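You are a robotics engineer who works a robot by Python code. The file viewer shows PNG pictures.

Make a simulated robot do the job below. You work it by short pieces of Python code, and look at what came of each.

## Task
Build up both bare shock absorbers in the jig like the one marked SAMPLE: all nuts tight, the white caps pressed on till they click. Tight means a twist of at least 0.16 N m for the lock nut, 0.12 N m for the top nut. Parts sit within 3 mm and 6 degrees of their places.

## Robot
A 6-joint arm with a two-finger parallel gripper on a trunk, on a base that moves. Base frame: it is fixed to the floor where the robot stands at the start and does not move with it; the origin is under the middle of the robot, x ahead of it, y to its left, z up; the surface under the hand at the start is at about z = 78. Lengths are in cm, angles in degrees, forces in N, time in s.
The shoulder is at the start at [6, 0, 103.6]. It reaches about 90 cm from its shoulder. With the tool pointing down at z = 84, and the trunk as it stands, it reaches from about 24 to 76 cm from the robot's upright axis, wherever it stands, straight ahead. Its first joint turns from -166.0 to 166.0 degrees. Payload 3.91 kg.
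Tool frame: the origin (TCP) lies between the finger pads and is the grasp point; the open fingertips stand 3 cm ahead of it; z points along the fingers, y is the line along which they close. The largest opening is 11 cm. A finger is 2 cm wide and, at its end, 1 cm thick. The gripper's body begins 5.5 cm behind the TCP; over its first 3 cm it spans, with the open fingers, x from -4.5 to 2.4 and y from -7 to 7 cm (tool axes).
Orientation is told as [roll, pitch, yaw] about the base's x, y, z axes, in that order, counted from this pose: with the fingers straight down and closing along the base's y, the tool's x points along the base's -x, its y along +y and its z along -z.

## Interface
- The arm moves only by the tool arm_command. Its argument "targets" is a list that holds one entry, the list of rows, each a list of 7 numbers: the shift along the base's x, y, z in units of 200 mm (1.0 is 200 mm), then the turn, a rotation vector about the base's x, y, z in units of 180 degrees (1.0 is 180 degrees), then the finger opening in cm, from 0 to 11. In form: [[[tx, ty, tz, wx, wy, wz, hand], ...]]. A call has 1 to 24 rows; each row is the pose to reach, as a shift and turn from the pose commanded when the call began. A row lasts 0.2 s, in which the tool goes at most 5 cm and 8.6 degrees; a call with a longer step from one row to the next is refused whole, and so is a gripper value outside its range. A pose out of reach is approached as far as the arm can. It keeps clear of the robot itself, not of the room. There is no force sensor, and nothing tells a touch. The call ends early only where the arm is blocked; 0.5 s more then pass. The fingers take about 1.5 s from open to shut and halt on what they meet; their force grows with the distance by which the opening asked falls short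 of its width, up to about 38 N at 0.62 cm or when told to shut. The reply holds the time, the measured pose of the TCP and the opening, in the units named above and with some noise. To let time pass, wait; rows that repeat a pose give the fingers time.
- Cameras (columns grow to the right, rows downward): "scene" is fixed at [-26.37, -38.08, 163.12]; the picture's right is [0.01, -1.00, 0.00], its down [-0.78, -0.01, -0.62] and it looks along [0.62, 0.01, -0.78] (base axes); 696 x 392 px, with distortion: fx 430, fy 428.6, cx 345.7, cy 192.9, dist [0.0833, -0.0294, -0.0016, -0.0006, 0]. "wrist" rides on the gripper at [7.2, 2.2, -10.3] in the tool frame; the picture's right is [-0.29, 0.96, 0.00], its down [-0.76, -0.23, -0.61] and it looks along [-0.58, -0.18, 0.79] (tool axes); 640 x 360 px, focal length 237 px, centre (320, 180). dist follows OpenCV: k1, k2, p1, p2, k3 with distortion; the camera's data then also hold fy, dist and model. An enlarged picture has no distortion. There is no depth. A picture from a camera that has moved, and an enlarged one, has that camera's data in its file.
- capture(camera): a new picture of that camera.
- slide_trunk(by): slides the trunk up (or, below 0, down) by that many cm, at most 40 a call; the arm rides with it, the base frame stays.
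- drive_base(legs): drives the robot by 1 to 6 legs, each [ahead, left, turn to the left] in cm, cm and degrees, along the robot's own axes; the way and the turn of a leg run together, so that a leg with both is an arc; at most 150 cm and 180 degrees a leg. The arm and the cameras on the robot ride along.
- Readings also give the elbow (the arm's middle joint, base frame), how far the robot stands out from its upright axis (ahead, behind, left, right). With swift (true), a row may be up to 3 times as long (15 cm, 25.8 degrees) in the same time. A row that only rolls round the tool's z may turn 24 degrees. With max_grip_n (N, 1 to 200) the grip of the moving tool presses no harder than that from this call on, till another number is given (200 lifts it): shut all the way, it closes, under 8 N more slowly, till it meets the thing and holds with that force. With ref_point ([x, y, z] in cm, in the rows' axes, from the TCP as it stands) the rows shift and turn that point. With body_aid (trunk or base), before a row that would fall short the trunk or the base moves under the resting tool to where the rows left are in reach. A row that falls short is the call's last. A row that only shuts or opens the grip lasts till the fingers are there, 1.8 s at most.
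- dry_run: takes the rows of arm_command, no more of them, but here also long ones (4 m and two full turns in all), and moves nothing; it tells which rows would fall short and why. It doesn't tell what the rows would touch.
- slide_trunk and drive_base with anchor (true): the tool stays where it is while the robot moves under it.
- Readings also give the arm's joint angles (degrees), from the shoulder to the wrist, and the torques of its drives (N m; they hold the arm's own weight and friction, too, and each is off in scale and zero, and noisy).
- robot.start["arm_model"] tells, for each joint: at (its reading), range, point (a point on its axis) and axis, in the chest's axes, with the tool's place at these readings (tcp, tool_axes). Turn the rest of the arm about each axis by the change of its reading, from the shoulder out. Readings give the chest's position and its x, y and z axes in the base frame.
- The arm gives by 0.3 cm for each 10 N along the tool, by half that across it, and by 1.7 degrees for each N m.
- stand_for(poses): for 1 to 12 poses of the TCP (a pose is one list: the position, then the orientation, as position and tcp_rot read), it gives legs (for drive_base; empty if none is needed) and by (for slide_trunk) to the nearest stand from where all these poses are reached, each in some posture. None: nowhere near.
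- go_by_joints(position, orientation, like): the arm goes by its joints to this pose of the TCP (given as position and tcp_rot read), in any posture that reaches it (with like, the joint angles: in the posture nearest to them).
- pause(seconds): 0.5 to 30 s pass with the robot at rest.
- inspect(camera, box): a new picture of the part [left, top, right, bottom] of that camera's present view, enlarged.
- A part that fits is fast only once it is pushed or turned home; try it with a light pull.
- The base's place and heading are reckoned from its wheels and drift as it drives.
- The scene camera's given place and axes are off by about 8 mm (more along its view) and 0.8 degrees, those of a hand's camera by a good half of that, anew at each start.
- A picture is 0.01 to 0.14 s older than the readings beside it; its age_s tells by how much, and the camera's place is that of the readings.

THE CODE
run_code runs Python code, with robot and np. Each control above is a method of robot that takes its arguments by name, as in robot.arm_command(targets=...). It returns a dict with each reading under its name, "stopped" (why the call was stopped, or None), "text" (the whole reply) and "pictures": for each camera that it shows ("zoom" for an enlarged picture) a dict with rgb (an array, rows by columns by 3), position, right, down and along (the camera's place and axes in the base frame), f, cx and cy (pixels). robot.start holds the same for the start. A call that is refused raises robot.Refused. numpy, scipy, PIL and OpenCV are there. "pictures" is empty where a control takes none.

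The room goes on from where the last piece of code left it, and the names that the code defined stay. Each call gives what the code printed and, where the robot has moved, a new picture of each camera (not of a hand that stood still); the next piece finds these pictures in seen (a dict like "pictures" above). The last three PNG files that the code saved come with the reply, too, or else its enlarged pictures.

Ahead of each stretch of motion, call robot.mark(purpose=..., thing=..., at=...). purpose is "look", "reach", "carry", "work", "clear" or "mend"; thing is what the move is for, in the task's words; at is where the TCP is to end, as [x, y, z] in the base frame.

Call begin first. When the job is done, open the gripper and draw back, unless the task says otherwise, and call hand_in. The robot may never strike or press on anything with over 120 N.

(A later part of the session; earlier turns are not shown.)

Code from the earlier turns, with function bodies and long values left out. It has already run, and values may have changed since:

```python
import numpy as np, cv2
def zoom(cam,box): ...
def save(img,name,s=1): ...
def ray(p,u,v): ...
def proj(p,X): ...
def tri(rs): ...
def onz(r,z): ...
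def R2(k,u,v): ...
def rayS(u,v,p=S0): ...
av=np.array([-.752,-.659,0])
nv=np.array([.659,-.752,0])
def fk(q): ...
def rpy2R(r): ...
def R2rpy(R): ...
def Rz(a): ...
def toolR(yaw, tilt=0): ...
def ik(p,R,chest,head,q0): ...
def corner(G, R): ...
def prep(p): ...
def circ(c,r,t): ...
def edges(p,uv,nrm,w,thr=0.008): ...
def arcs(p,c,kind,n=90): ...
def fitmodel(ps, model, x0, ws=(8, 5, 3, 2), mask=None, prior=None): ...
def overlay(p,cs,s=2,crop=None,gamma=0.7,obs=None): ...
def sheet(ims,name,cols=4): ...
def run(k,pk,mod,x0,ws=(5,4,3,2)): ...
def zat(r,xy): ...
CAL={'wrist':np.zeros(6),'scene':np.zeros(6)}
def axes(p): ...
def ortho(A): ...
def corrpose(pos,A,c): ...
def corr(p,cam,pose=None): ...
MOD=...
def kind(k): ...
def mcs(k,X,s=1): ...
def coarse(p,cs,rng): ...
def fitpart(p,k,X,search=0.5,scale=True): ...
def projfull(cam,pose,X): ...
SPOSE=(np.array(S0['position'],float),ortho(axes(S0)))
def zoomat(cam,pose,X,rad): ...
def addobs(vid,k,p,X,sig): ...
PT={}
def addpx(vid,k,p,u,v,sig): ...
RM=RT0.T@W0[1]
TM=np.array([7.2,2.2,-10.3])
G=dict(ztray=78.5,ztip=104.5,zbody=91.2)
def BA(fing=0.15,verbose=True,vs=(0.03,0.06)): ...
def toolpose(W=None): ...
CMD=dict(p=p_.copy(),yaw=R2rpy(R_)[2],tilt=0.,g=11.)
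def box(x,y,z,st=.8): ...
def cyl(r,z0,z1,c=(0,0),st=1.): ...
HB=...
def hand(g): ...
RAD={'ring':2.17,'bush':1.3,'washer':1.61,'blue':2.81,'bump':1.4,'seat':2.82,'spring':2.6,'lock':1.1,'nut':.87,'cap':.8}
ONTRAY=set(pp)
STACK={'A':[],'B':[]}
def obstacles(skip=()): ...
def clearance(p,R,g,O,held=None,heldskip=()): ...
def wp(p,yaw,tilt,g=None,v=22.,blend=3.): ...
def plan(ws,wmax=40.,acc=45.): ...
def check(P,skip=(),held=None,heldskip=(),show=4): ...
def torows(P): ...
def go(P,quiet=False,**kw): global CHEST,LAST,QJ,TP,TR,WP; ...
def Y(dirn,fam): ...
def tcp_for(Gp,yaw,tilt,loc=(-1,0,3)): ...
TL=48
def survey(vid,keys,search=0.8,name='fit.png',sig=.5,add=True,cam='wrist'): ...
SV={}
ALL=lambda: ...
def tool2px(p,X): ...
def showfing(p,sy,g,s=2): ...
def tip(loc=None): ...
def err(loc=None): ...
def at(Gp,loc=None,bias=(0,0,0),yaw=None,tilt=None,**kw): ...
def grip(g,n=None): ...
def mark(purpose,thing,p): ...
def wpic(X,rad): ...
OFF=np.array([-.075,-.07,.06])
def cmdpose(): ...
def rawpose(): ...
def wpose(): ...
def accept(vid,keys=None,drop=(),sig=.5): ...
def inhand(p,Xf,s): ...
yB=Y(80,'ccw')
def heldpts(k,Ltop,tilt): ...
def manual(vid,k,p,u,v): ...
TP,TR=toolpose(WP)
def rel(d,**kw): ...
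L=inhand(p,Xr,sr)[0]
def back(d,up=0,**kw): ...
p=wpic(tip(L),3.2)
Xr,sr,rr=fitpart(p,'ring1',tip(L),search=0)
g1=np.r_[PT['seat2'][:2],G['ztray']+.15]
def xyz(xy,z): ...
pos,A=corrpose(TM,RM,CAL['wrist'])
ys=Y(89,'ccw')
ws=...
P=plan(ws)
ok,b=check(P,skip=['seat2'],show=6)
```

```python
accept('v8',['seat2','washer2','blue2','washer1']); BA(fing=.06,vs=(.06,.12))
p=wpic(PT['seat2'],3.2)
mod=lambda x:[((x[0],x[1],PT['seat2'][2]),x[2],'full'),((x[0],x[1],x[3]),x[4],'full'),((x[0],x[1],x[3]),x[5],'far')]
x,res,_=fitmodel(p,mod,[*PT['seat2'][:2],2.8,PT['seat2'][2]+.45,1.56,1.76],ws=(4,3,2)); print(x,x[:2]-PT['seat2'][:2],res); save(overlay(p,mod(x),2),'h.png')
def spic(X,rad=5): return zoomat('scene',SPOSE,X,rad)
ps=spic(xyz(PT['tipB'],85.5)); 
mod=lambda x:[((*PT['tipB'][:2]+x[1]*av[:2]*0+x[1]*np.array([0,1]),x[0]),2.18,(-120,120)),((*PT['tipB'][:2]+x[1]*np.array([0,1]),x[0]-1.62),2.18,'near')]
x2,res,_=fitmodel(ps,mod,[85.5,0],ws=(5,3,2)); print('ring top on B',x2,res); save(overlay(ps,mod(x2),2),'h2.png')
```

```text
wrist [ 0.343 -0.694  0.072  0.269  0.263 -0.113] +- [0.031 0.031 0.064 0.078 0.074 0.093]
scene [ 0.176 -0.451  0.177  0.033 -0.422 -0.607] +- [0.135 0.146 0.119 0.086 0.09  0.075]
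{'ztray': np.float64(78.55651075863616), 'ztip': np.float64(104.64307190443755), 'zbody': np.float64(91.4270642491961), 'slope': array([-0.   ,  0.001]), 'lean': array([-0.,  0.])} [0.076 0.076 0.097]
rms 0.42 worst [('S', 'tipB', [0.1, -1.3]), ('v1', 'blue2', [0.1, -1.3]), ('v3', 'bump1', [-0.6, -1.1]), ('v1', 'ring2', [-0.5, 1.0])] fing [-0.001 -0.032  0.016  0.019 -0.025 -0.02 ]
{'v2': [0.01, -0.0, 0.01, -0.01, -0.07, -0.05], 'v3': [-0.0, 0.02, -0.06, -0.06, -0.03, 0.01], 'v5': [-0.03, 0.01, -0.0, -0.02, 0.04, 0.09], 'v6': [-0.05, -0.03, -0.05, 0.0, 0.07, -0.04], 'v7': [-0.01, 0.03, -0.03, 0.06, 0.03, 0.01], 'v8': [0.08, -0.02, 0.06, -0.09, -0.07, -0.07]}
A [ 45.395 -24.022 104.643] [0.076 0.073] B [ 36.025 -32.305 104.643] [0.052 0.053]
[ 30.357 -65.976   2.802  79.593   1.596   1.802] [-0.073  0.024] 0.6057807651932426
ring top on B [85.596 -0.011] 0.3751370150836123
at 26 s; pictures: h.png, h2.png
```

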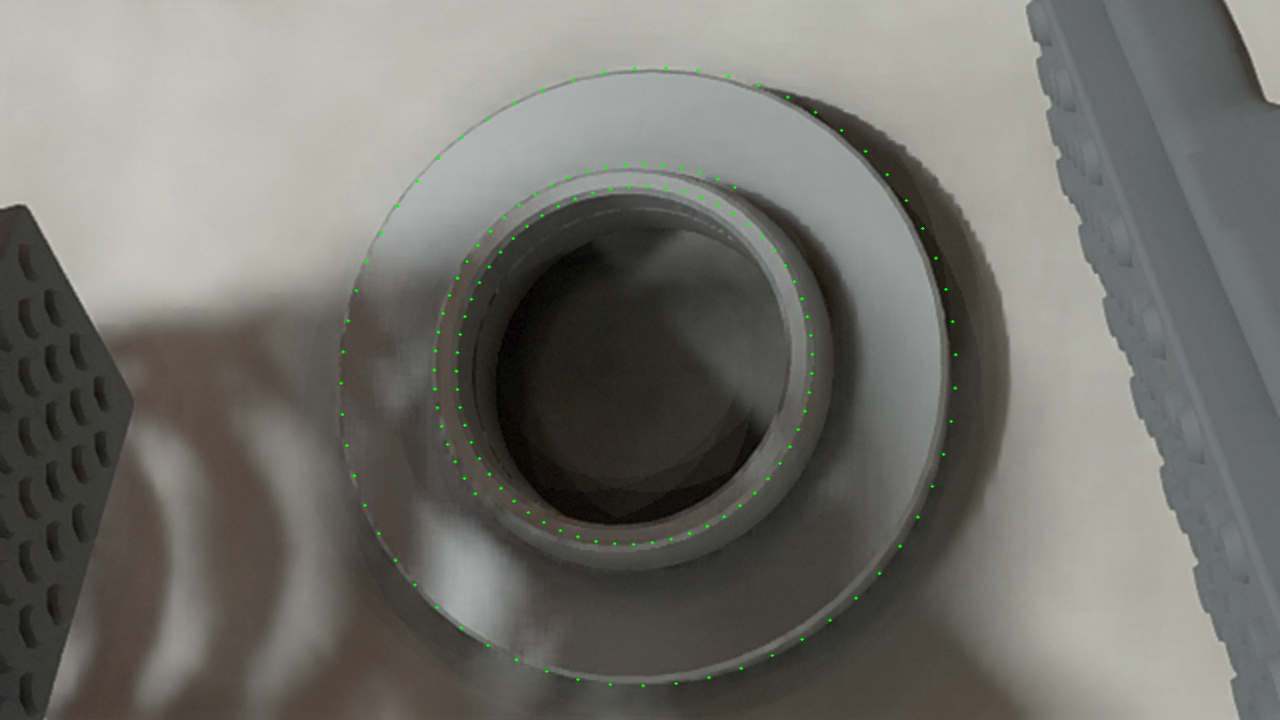

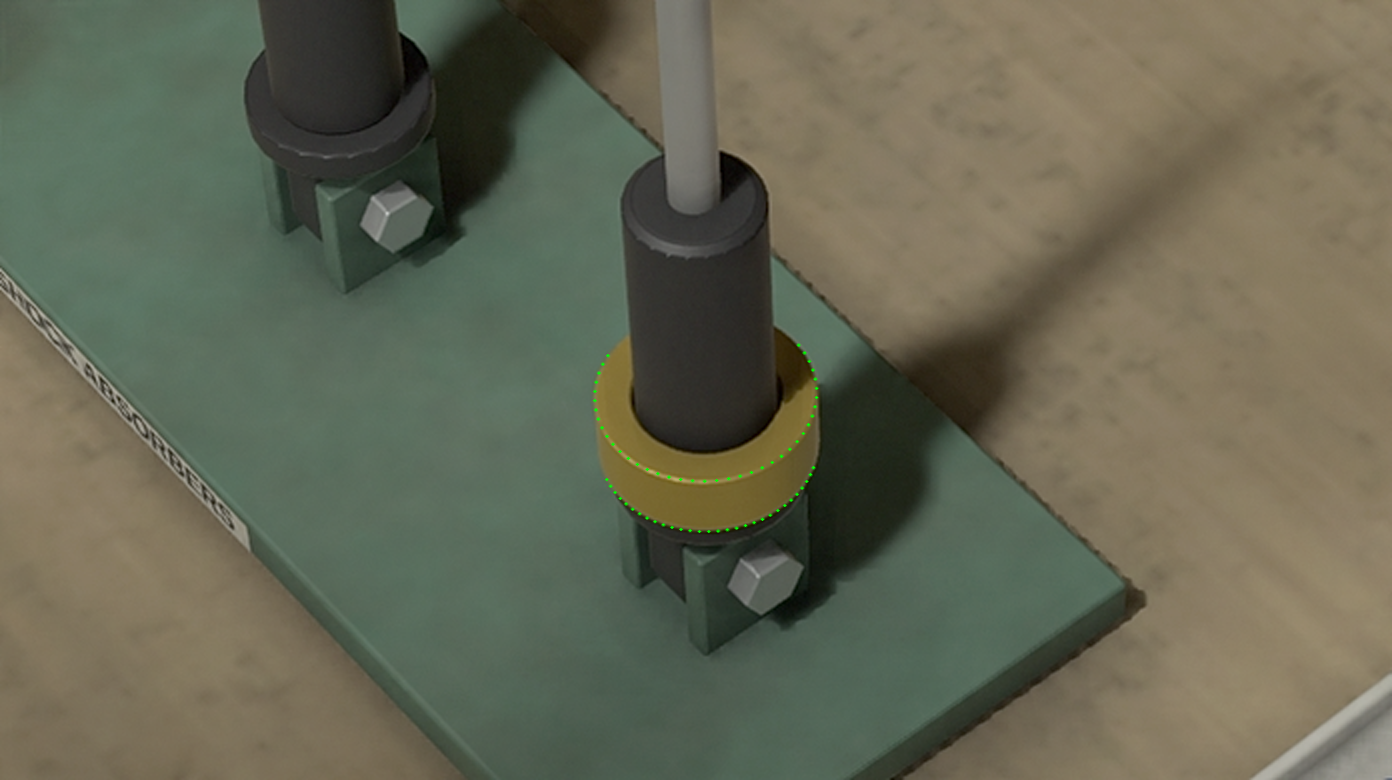

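```python
ZRING=85.6
zs=PT['seat2'][2]
mod=lambda x:[((x[0],x[1],zs),x[2],'full'),((x[0],x[1],x[3]),x[4],'full'),((x[0],x[1],x[3]),x[5],'far')]
x,res,_=fitmodel(p,mod,[x[0]+.01,x[1]+.03,2.77,zs+.5,1.5,1.73],ws=(3,2,1.5)); print(x,x[3]-zs,res); save(overlay(p,mod(x),2),'h.png')
MOD['seat']=[(0,2.78,'full'),(x[3]-zs,x[4]*2.78/x[2],'full'),(x[3]-zs,x[5]*2.78/x[2],'far')]
g1=xyz(x,G['ztray']+.12)
w=at(g1,bias=err(),v=7); go(plan([w])); print('corner',tip(),tip()-g1)
survey('v9',['seat2','washer2','blue2'],search=.25,name='fit.png');
```

```text
[ 30.338 -65.94    2.777  79.91    1.453   1.681] 0.6664140767363591 0.30892408228997204
t 27.3 tcp [ 29.119 -66.899  81.404] err [-0.058 -0.068  0.004] rot err [ 0.02  0.   -0.02] open 7.22 q [15.9, 83.4, 0.0, 28.8, 46.2, 85.6, 63.7] tq [-0.4, -24.9, 0.4, -5.55, 0.81, 0.34, -0.06] chest z 103.6
corner [ 30.32  -65.902  78.654] [-0.019  0.038 -0.022]
  seat2 [ 0.004 -0.087  0.   ] 0.991 0.33
  washer2 [-0.104 -0.115  0.   ] 0.983 0.25
  blue2 [-0.09   0.045  0.   ] 0.99 0.17
at 27 s; pictures: scene, wrist, h.png, fit.png
```

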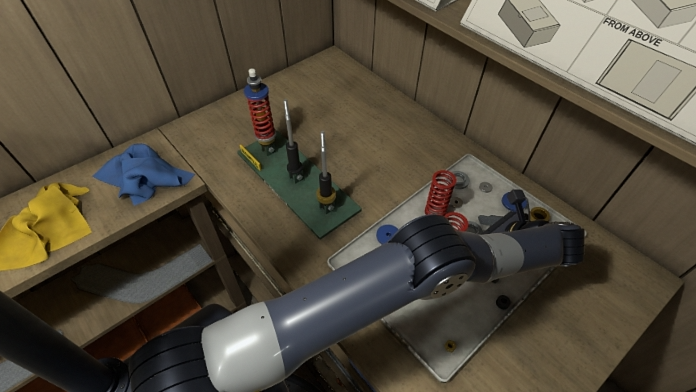

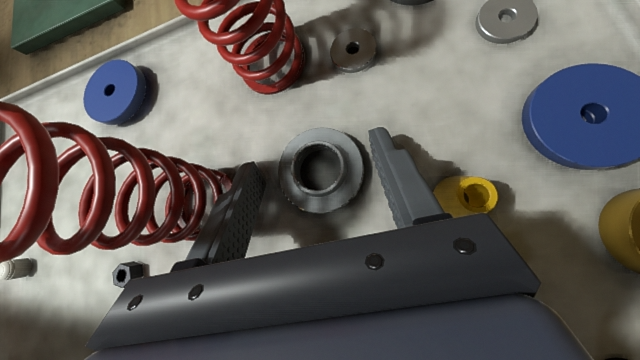

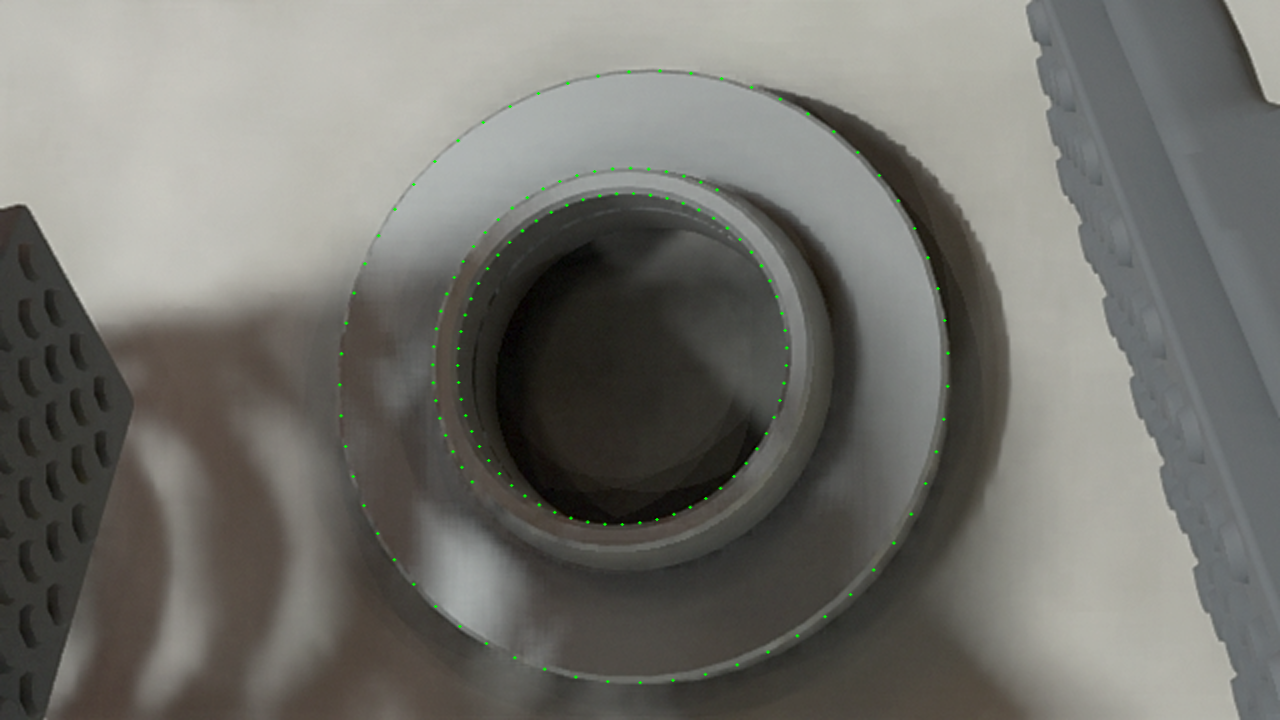

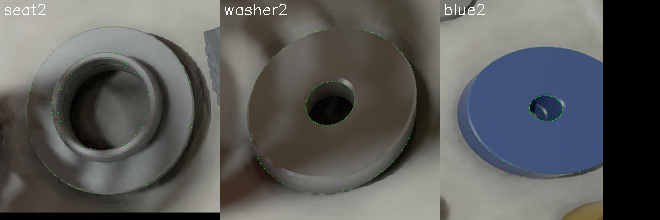

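```python
HB['body']=np.r_[box((-4.5,2.4),(-6.3,6.3),(-8.5,-5.5)),box((-4.5,3.2),(-6.3,6.3),(-11.5,-8.5))]
MOD['seat']=[(0,2.77,'full'),(.68,1.46,'full'),(.68,1.69,'far')]
def measure_held(k,X,name='h.png',rad=None,search=0.15,extra=()):
    p=wpic(X,rad or RAD[kind(k)]+.8); Xf,s,res=fitpart(p,k,X,search=search); Lx=TR.T@(Xf-TP)
    print(k,'held: in tool',Lx,'world',Xf,'scale',round(s,3),'res',round(res,2))
    cs=mcs(k,Xf,s)
    for e in extra: cs+=mcs(e,PT[e])
    if name: save(overlay(p,cs,2),name)
    return Lx,Xf,s,p
grip(0,15)
L,X,s,p=measure_held('seat2',xyz(tip(),PT['seat2'][2]))
hov=xyz(PT['tipB'],G['ztip']+.69+1.3); low=xyz(PT['tipB'],G['zbody']+.69+.9)
ws=[at(xyz(X,96),L,v=18,blend=4),at(hov+[0,0,1.2]+4*av+3*nv,L,yaw=yB,blend=3),at(hov,L,yaw=yB,bias=OFF,v=12,blend=1),at(low,L,yaw=yB,bias=OFF,v=12)]
P=plan(ws); ok,b=check(P,skip=['seat2'],held=heldpts('seat2',L,TL),show=8)
```

```text
t 28.9 tcp [ 29.166 -66.909  81.461] err [-0.011 -0.079  0.061] rot err [ 0.1   0.06 -0.03] open 5.35 q [15.8, 83.6, 0.0, 28.3, 46.1, 85.9, 64.2] tq [-0.48, -24.56, 0.38, -5.8, 0.88, 0.45, -0.03] chest z 103.6
seat2 held: in tool [-0.523  0.16   2.734] world [ 30.561 -65.955  79.243] scale 0.998 res 0.7
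22 rows; ik ok True q end [-12.  35.   0. 101.  69.  47.  61.] min j4 28.0 min j6 47.0 j7 61.0 85.0 max dq 12.0
  clear: [(('fing', 'rodB'), np.float64(-0.3)), (('held', 'tray'), np.float64(0.8)), (('fing', 'tray'), np.float64(0.9)), (('fing', 'bodyB'), np.float64(1.0)), (('body', 'shelf'), np.float64(1.5)), (('body', 'bump1'), np.float64(1.5)), (('held', 'bodyB'), np.float64(1.6)), (('body', 'spring2'), np.float64(1.8))]
at 29 s; pictures: scene, wrist, h.png
```

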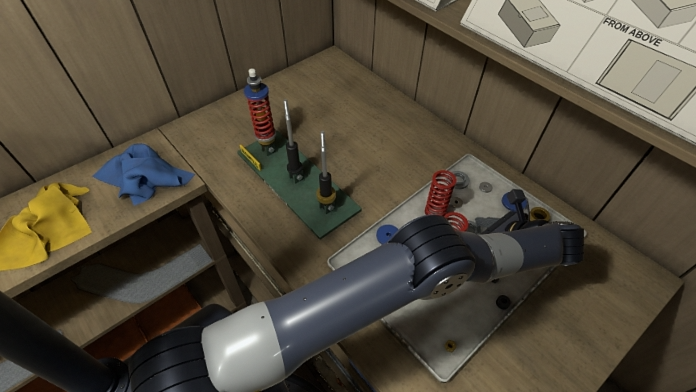

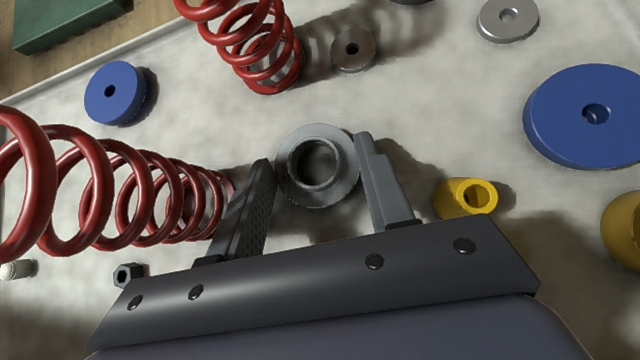

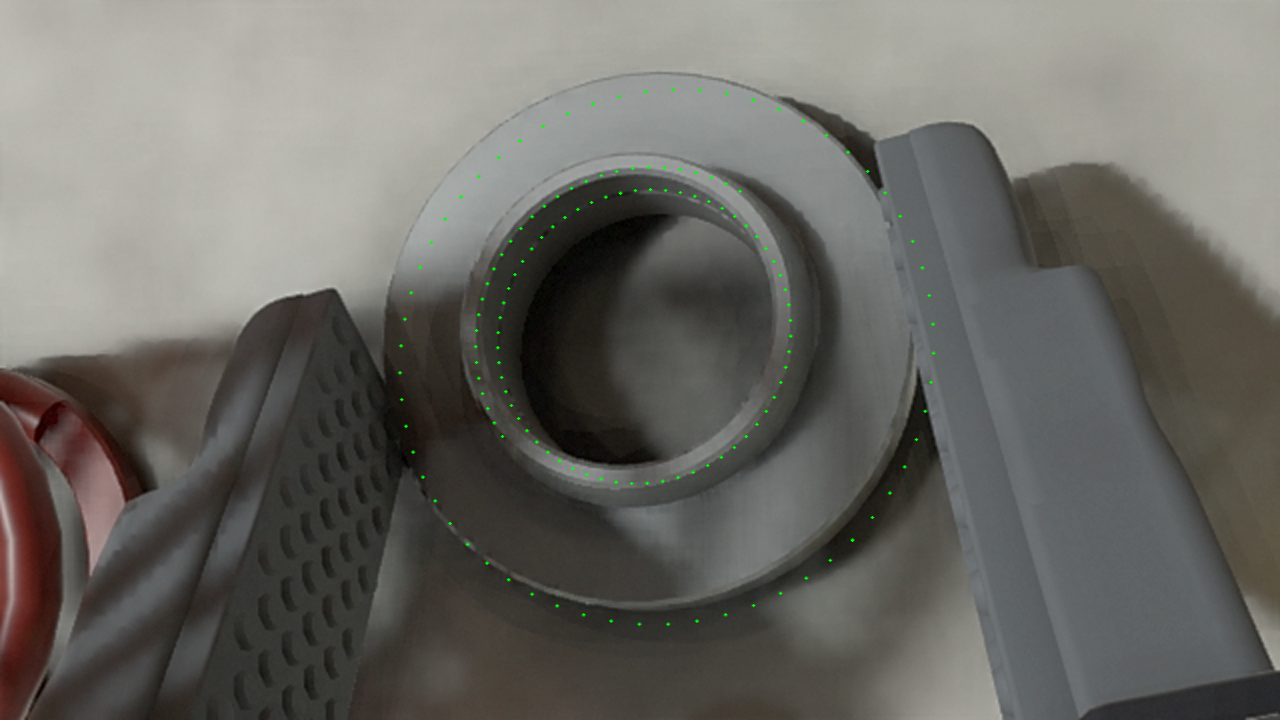

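```python
L,X,s,p=measure_held('seat2',X+np.array([.1,.25,0]),search=.4)
print('seat - corner',X-tip(),'fwd',(X-tip())@(-av))
pl=wpic(tip((-1,-2.7,3)),.8); save(((pl['rgb']/255.)**.55*255).astype(np.uint8),'h2.png',2)
ps=spic(X); save(((ps['rgb']/255.)**.7*255).astype(np.uint8),'h3.png',2)
```

```text
seat2 held: in tool [-0.39   0.029  2.882] world [ 30.63  -65.728  79.243] scale 0.998 res 0.46
seat - corner [0.266 0.181 0.532] fwd 0.3191314652315119
at 29 s; pictures: h.png, h2.png, h3.png
```

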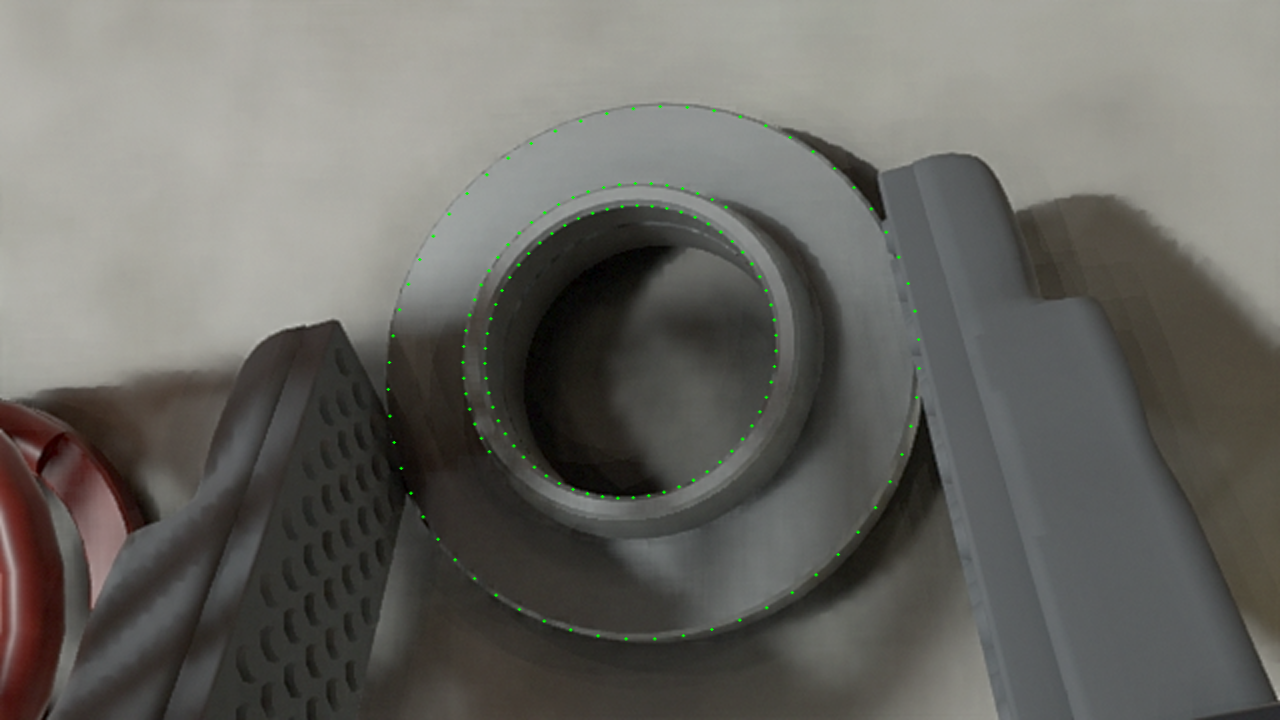

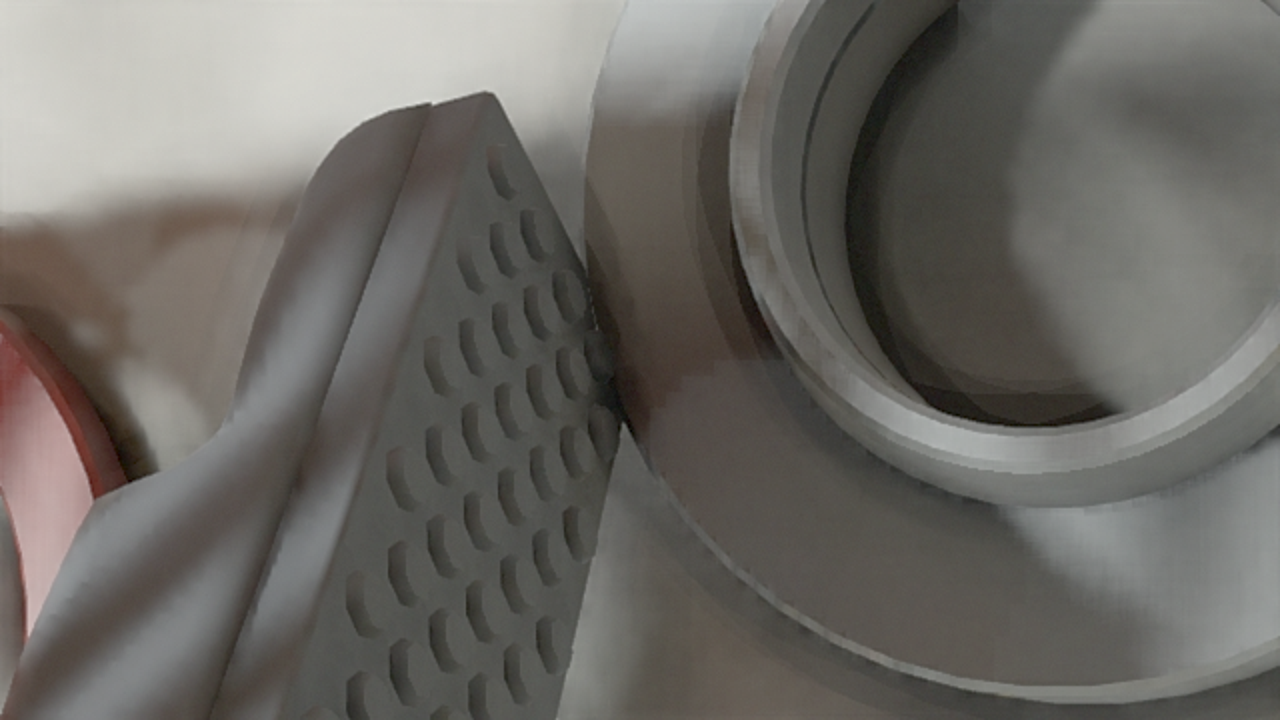

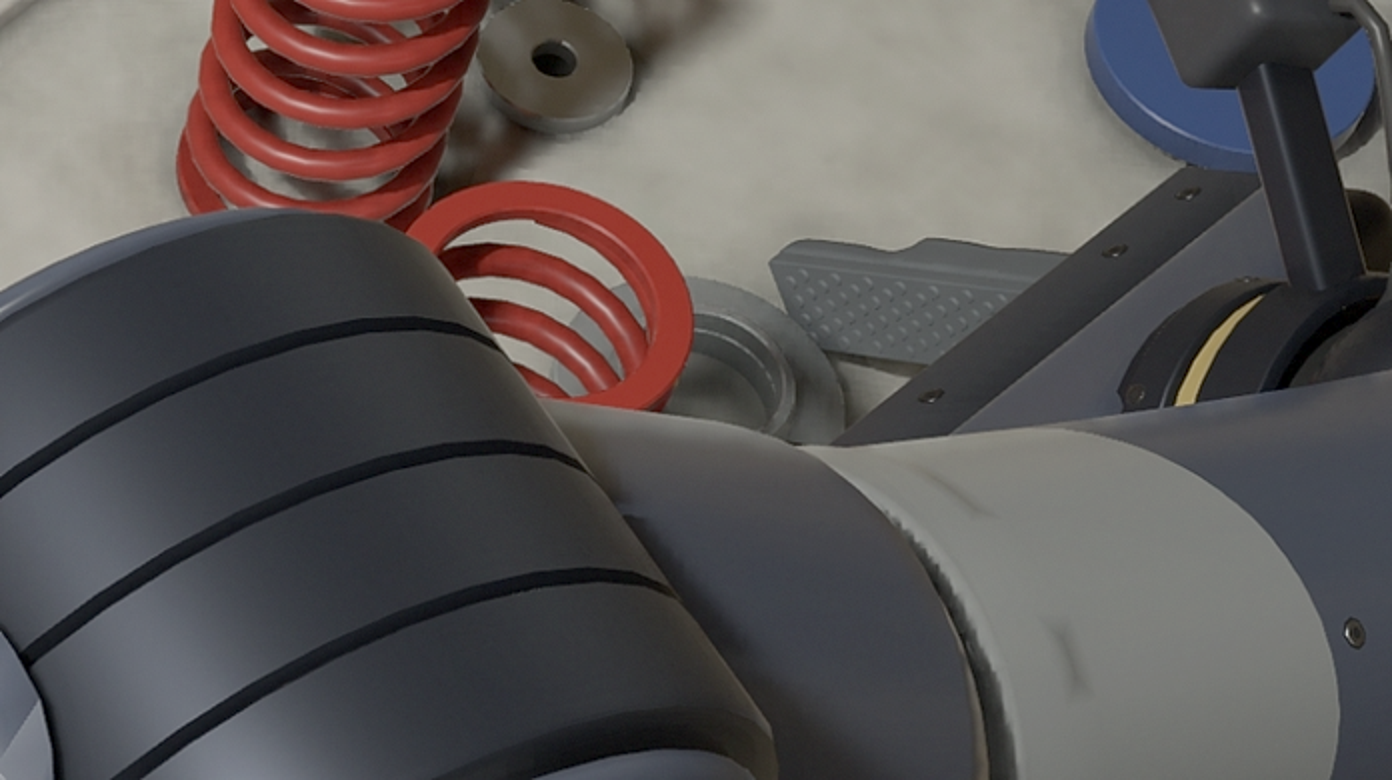

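```python
mark('carry','grey spring seat',at(xyz(PT['tipB'],ZRING+.7),L,yaw=yB)['p'])
go(plan([rel([0,0,2.5],v=6)]))
def fit3d(k,Lx,name='h.png',rad=None):
    # in-hand pose with lean: centre and two lean angles
    X=tip(Lx); p=wpic(X,rad or RAD[kind(k)]+.8); Xf,s,res=fitpart(p,k,X,search=.2); print(k,'shift in hand',Xf-X,'scale',round(s,3),'res',round(res,2))
    if name: save(overlay(p,mcs(k,Xf,s),2),name)
    return Xf,s,p
fit3d('seat2',L);
```

```text
t 29.9 tcp [ 29.089 -66.906  83.96 ] err [-0.088 -0.075  0.06 ] rot err [ 0.08  0.03 -0.02] open 5.35 q [16.0, 81.0, 0.0, 29.5, 46.0, 87.1, 65.2] tq [-0.28, -24.36, 0.36, -6.27, 0.85, 0.53, 0.01] chest z 103.6
seat2 shift in hand [-0.016  0.028  0.   ] scale 1.012 res 0.59
at 30 s; pictures: scene, wrist, h.png
```

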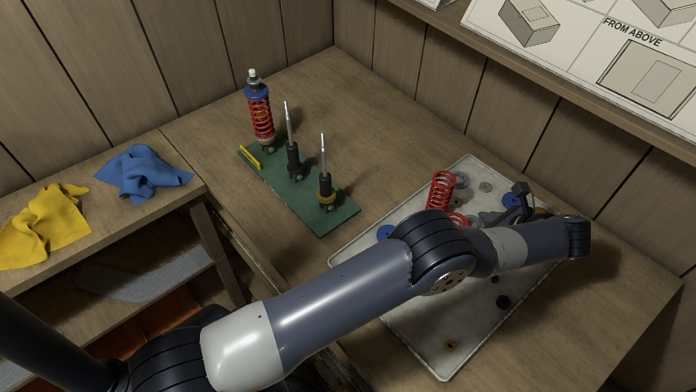

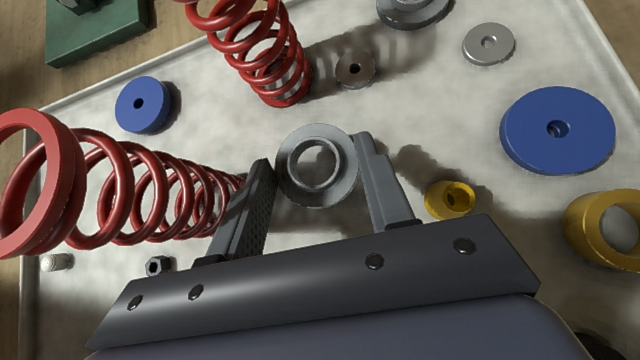

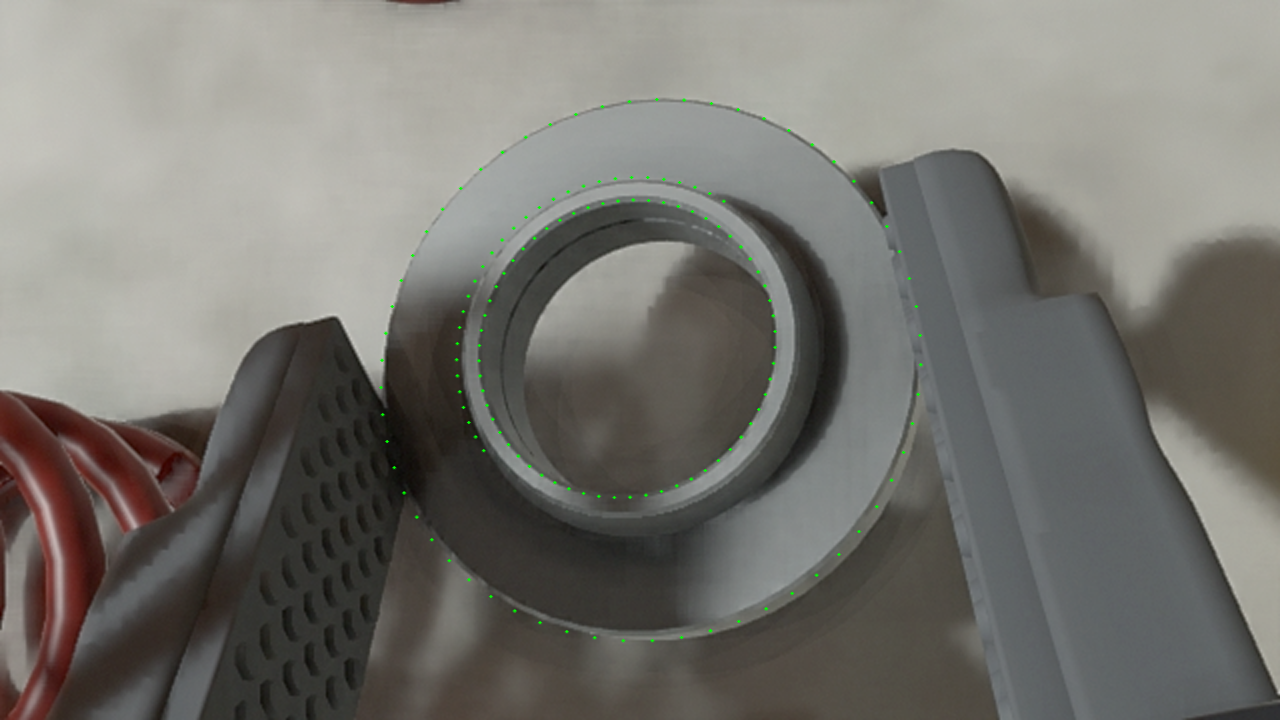

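```python
_check=check
def check(P,gw=None,**kw):
    P=P.copy()
    if gw is not None: P[:,5]=gw
    return _check(P,**kw)
X=tip(L)
ws=[at(xyz(X,96),L,v=18,blend=4),at(hov+[0,0,1.2]+4*av+3*nv,L,yaw=yB,blend=3),at(hov,L,yaw=yB,bias=OFF,v=12,blend=1),at(low,L,yaw=yB,bias=OFF,v=12)]
P=plan(ws,acc=35); ok,b=check(P,gw=5.4,skip=['seat2'],held=heldpts('seat2',L,TL),show=6)
def align(k,Lx,side,vid,name='h.png'):
    X=tip(Lx); p=wpic(X,RAD[kind(k)]+.5)
    Xr,sr,rr=fitpart(p,k,X,search=0,scale=False)
    Xb,sb,rb=fitpart(p,'body'+side,PT['body'+side],search=.15,scale=False)
    print('held',Xr-X,round(rr,2),'body',Xb-PT['body'+side],round(rb,2),'held-body',Xr-Xb)
    survey(vid,['tip'+side],search=.2,name=None); SV[vid][1]['body'+side]=(p,Xb,sb,rb)
    save(overlay(p,mcs(k,Xr,sr)+mcs('body'+side,Xb),2),name); return Xr,Xb
if ok and min(b.values())>.6:
    go(P); ONTRAY.discard('seat2'); Xr,Xb=align('seat2',L,'B','v10')
```

```text
22 rows; ik ok True q end [-12.  35.   0. 101.  69.  48.  61.] min j4 30.0 min j6 48.0 j7 61.0 85.0 max dq 11.0
  clear: [(('body', 'shelf'), np.float64(1.1)), (('held', 'bodyB'), np.float64(1.6)), (('fing', 'bodyB'), np.float64(1.6)), (('fing', 'spring2'), np.float64(1.6)), (('held', 'rodB'), np.float64(1.7)), (('body', 'spring2'), np.float64(1.8))]
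t 34.8 tcp [ 34.423 -33.218  95.234] err [-0.045 -0.048  0.059] rot err [-0.02  0.02  0.08] open 5.35 q [-11.8, 34.9, 0.0, 100.7, 68.4, 47.9, 61.1] tq [-0.13, -14.46, 0.43, -4.79, 0.72, 0.61, -0.05] chest z 103.52
held [0.002 0.025 0.   ] 0.66 body [ 0.01  -0.082  0.   ] 0.42 held-body [0.017 0.133 1.588]
  tipB [-0.018 -0.143  0.   ] 0.98 0.22
at 35 s; pictures: scene, wrist, h.png
```

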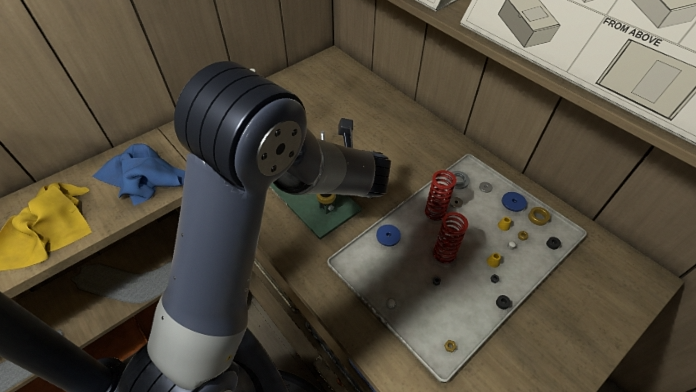

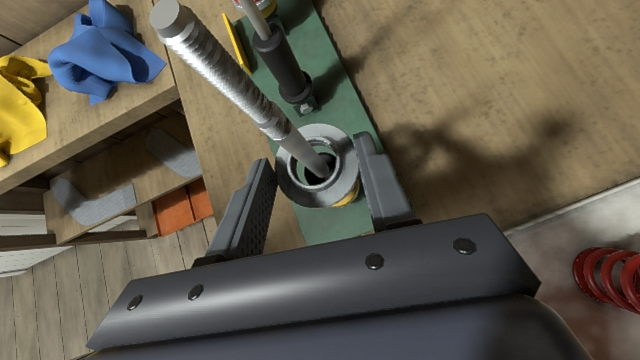

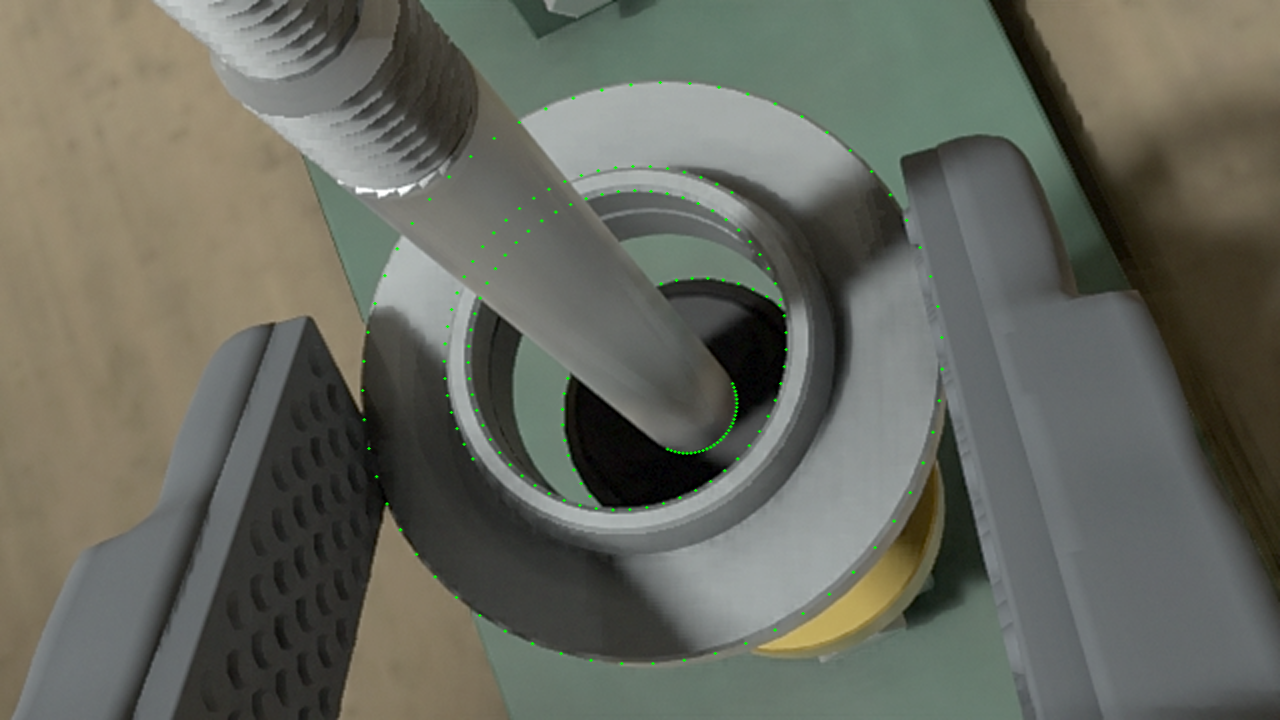

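```python
accept('v10',['tipB','bodyB'])
d=np.array([-.015,-.12]); dz=ZRING+.69+.08-Xr[2]
go(plan([rel([*d,-.5],v=3,blend=.3),rel([*d,-1.5],v=3,blend=.3),rel([*d,dz],v=6)]))
Xf,s,p=fit3d('seat2',L)
```

```text
t 36.8 tcp [ 34.36  -33.382  88.578] err [-0.093 -0.092  0.048] rot err [-0.03 -0.03  0.04] open 5.35 q [-11.5, 44.2, 0.0, 101.5, 77.7, 45.1, 47.5] tq [-0.84, -14.84, 0.41, -2.05, 0.16, 0.39, 0.01] chest z 103.53
seat2 shift in hand [0.015 0.031 0.   ] scale 1.004 res 0.34
at 37 s; pictures: scene, wrist, h.png
```

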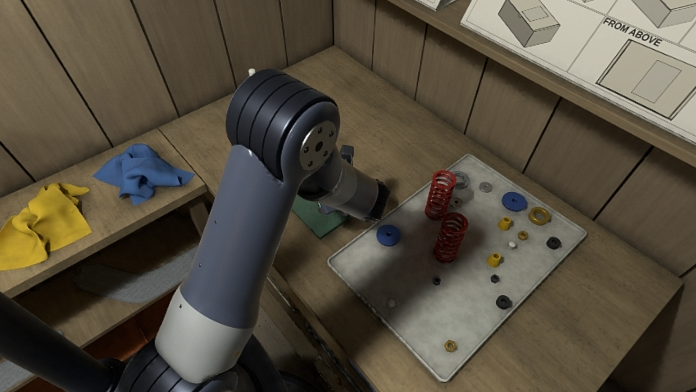

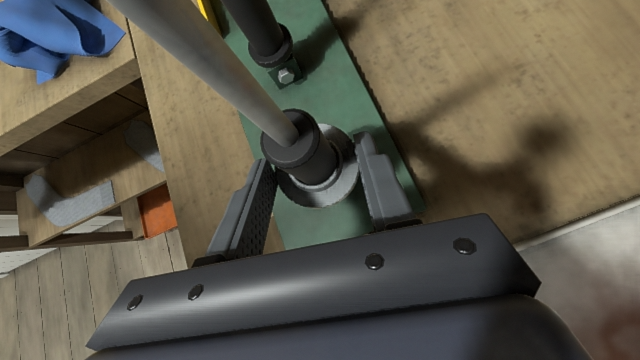

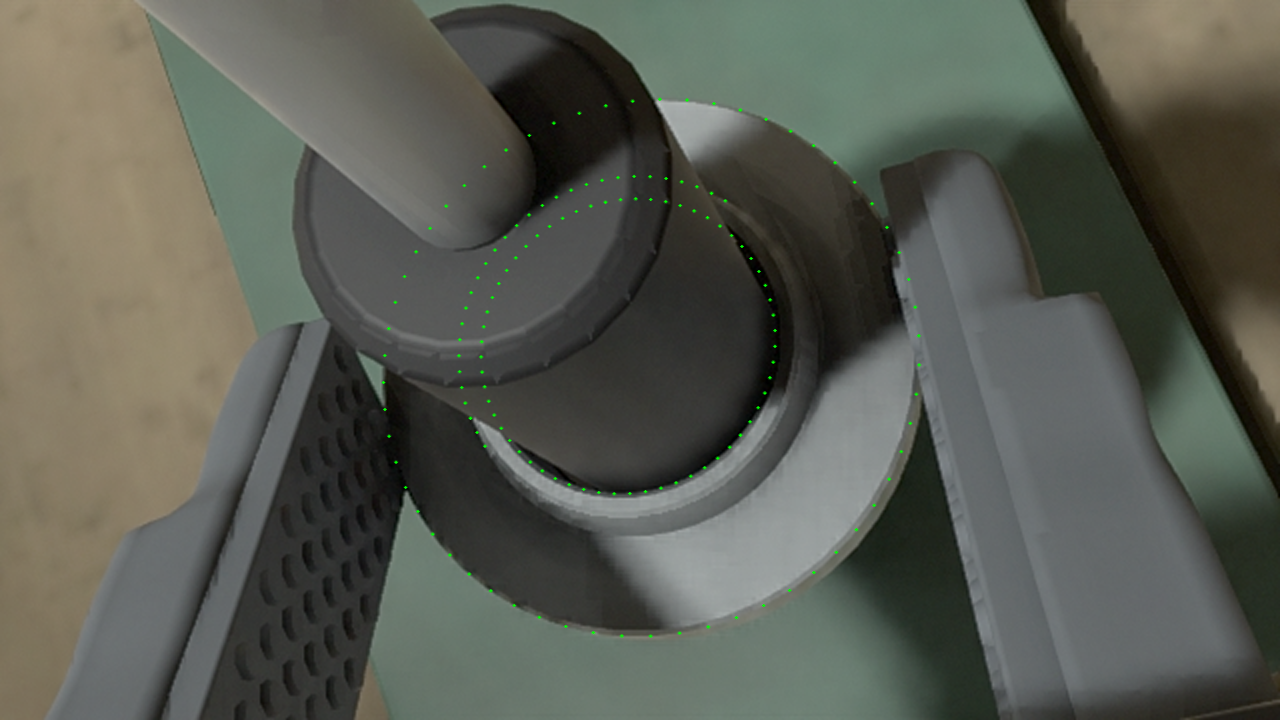

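```python
mark('clear','grey spring seat',back(5,4)['p'])
grip(6.8); STACK['B']=[(2.8,86.3),(1.75,87)]
yb=Y(68,'ccw'); g1=xyz(PT['bump1'],G['ztray']+.15)
ws=[back(5.5,4.5,g=6.8,blend=4),at(xyz(PT['spring2']-7*nv+2*av,96),yaw=yb+6,g=5.5,blend=10),at(g1+[0,0,12.5]+av,yaw=yb,g=4.6,blend=6),at(g1+[0,0,4],yaw=yb,bias=OFF,v=15)]
P=plan(ws); ok,b=check(P,skip=['bump1'],show=6)
if ok and min(b.values())>.45:
    mark('reach','yellow bump stop',tcp_for(g1,yb,TL)); go(P)
    survey('v11',['bump1','bump2','nut1','nut2','lock2','washer2'],search=.3)
    ps=spic(xyz(PT['tipB'],86)); save(overlay(ps,mcs('seat',xyz(PT['tipB'],86.3)),2),'h2.png')
```

```text
t 37.3 tcp [ 34.394 -33.355  88.554] err [-0.059 -0.065  0.023] rot err [-0.08 -0.02  0.04] open 6.74 q [-11.5, 44.3, 0.0, 101.5, 77.8, 45.1, 47.4] tq [-0.55, -15.7, 0.35, -3.64, 0.37, 0.69, 0.02] chest z 103.51
16 rows; ik ok True q end [25. 71.  0. 49. 51. 72. 65.] min j4 49.0 min j6 45.0 j7 47.0 70.0 max dq 10.0
  clear: [(('fing', 'stackB'), np.float64(1.6)), (('fing', 'bodyB'), np.float64(2.0)), (('fing', 'rodB'), np.float64(2.9)), (('cam', 'rodB'), np.float64(3.1)), (('fing', 'flangeB'), np.float64(3.1)), (('fing', 'spring2'), np.float64(3.6))]
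t 40.9 tcp [ 21.27  -70.361  85.384] err [-0.06  -0.077 -0.013] rot err [ 0.04  0.05 -0.02] open 4.62 q [24.5, 70.4, 0.0, 49.7, 51.3, 72.1, 65.4] tq [-0.74, -22.9, 0.42, -5.69, 0.74, 0.34, 0.02] chest z 103.58
  bump1 [ 0.043 -0.027  0.   ] 0.991 0.25
  bump2 [-0.026  0.011  0.   ] 0.988 0.26
  nut1 [-0.005  0.019  0.   ] 0.987 0.24
  nut2 [-0.222 -0.291  0.   ] 1.0 0.0
  lock2 [-0.013  0.067  0.   ] 1.002 0.32
  washer2 [-0.097 -0.07   0.   ] 0.989 0.22
at 41 s; pictures: scene, wrist, fit.png, h2.png
```

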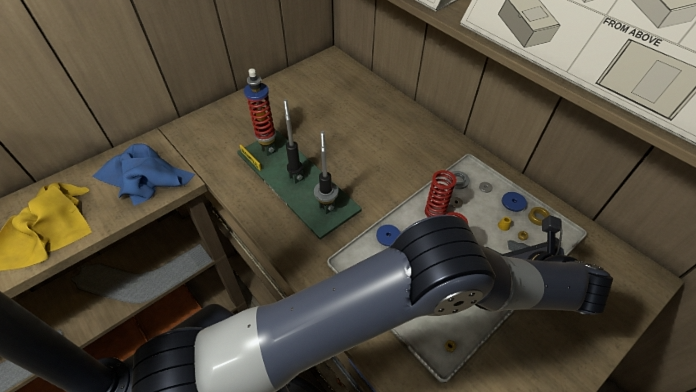

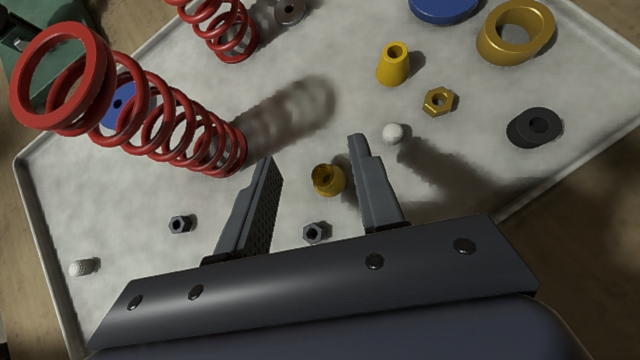

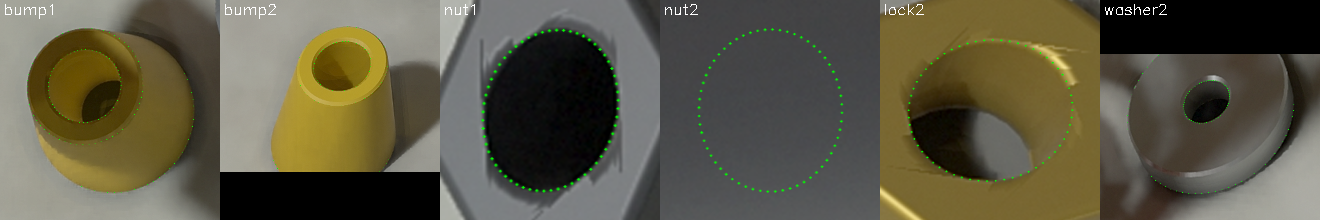

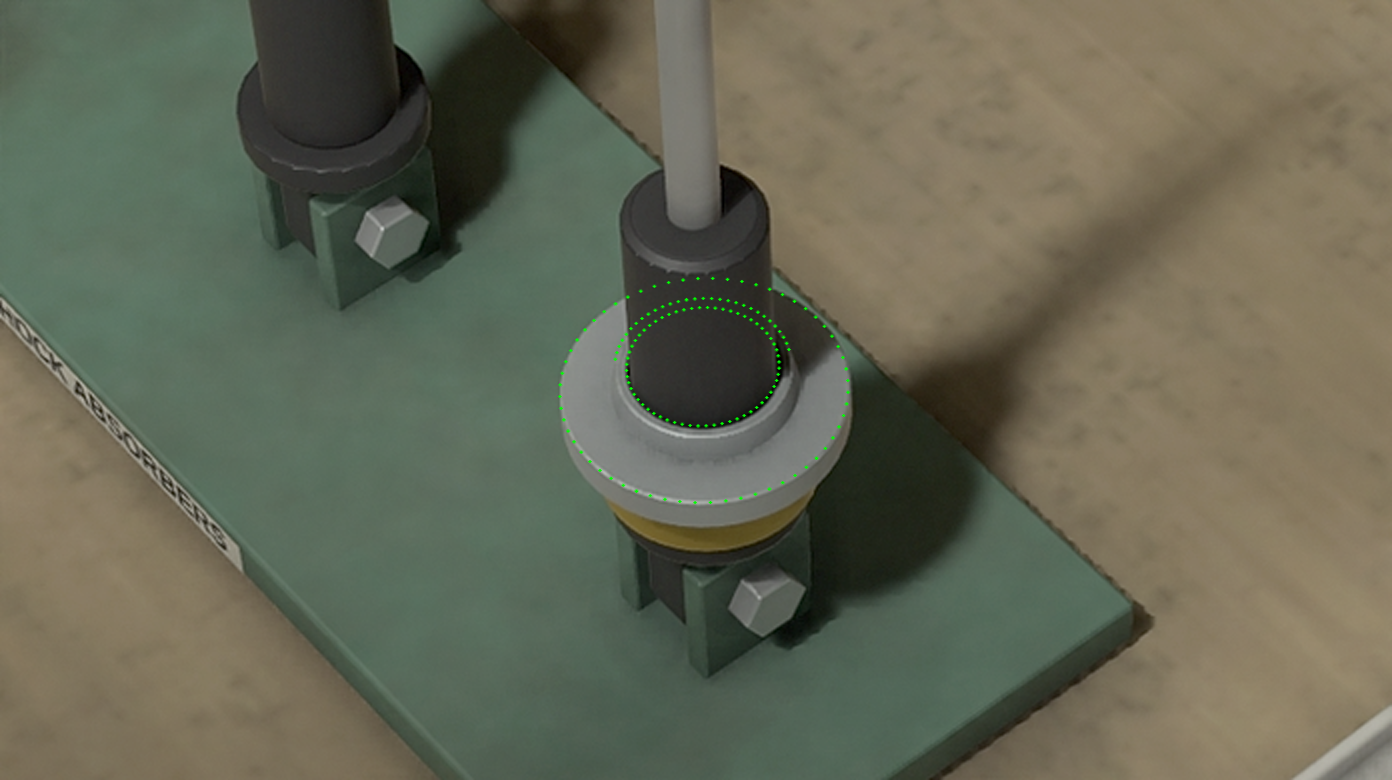

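```python
accept('v11',['bump1','bump2','nut1','washer2'])
Xp=SV['v11'][1]['bump1'][1]; g1=xyz(Xp,G['ztray']+.2)
go(plan([at(g1,bias=err(),v=7)])); print('corner',tip()-g1)
grip(0,15)
L,X,s,p=measure_held('bump1',Xp,search=.4); print('part-corner',X-tip())
```

```text
t 42.0 tcp [ 21.256 -70.351  81.528] err [-0.104 -0.047  0.008] rot err [ 0.02 -0.01 -0.03] open 4.62 q [24.5, 74.4, 0.0, 48.6, 52.1, 70.2, 62.8] tq [-0.37, -23.44, 0.44, -4.92, 0.82, 0.37, -0.04] chest z 103.58
corner [-0.041  0.03   0.022]
t 43.9 tcp [ 21.297 -70.417  81.615] err [-0.063 -0.112  0.094] rot err [-0.06  0.01 -0.04] open 2.49 q [24.4, 74.4, 0.0, 48.7, 52.1, 70.0, 62.7] tq [0.21, -21.18, 0.36, -4.81, 0.15, 0.3, -0.02] chest z 103.59
bump1 held: in tool [ 0.621 -0.003  1.544] world [ 22.777 -69.914  81.042] scale 0.989 res 0.33
part-corner [0.002 0.006 2.179]
at 44 s; pictures: scene, wrist, h.png
```

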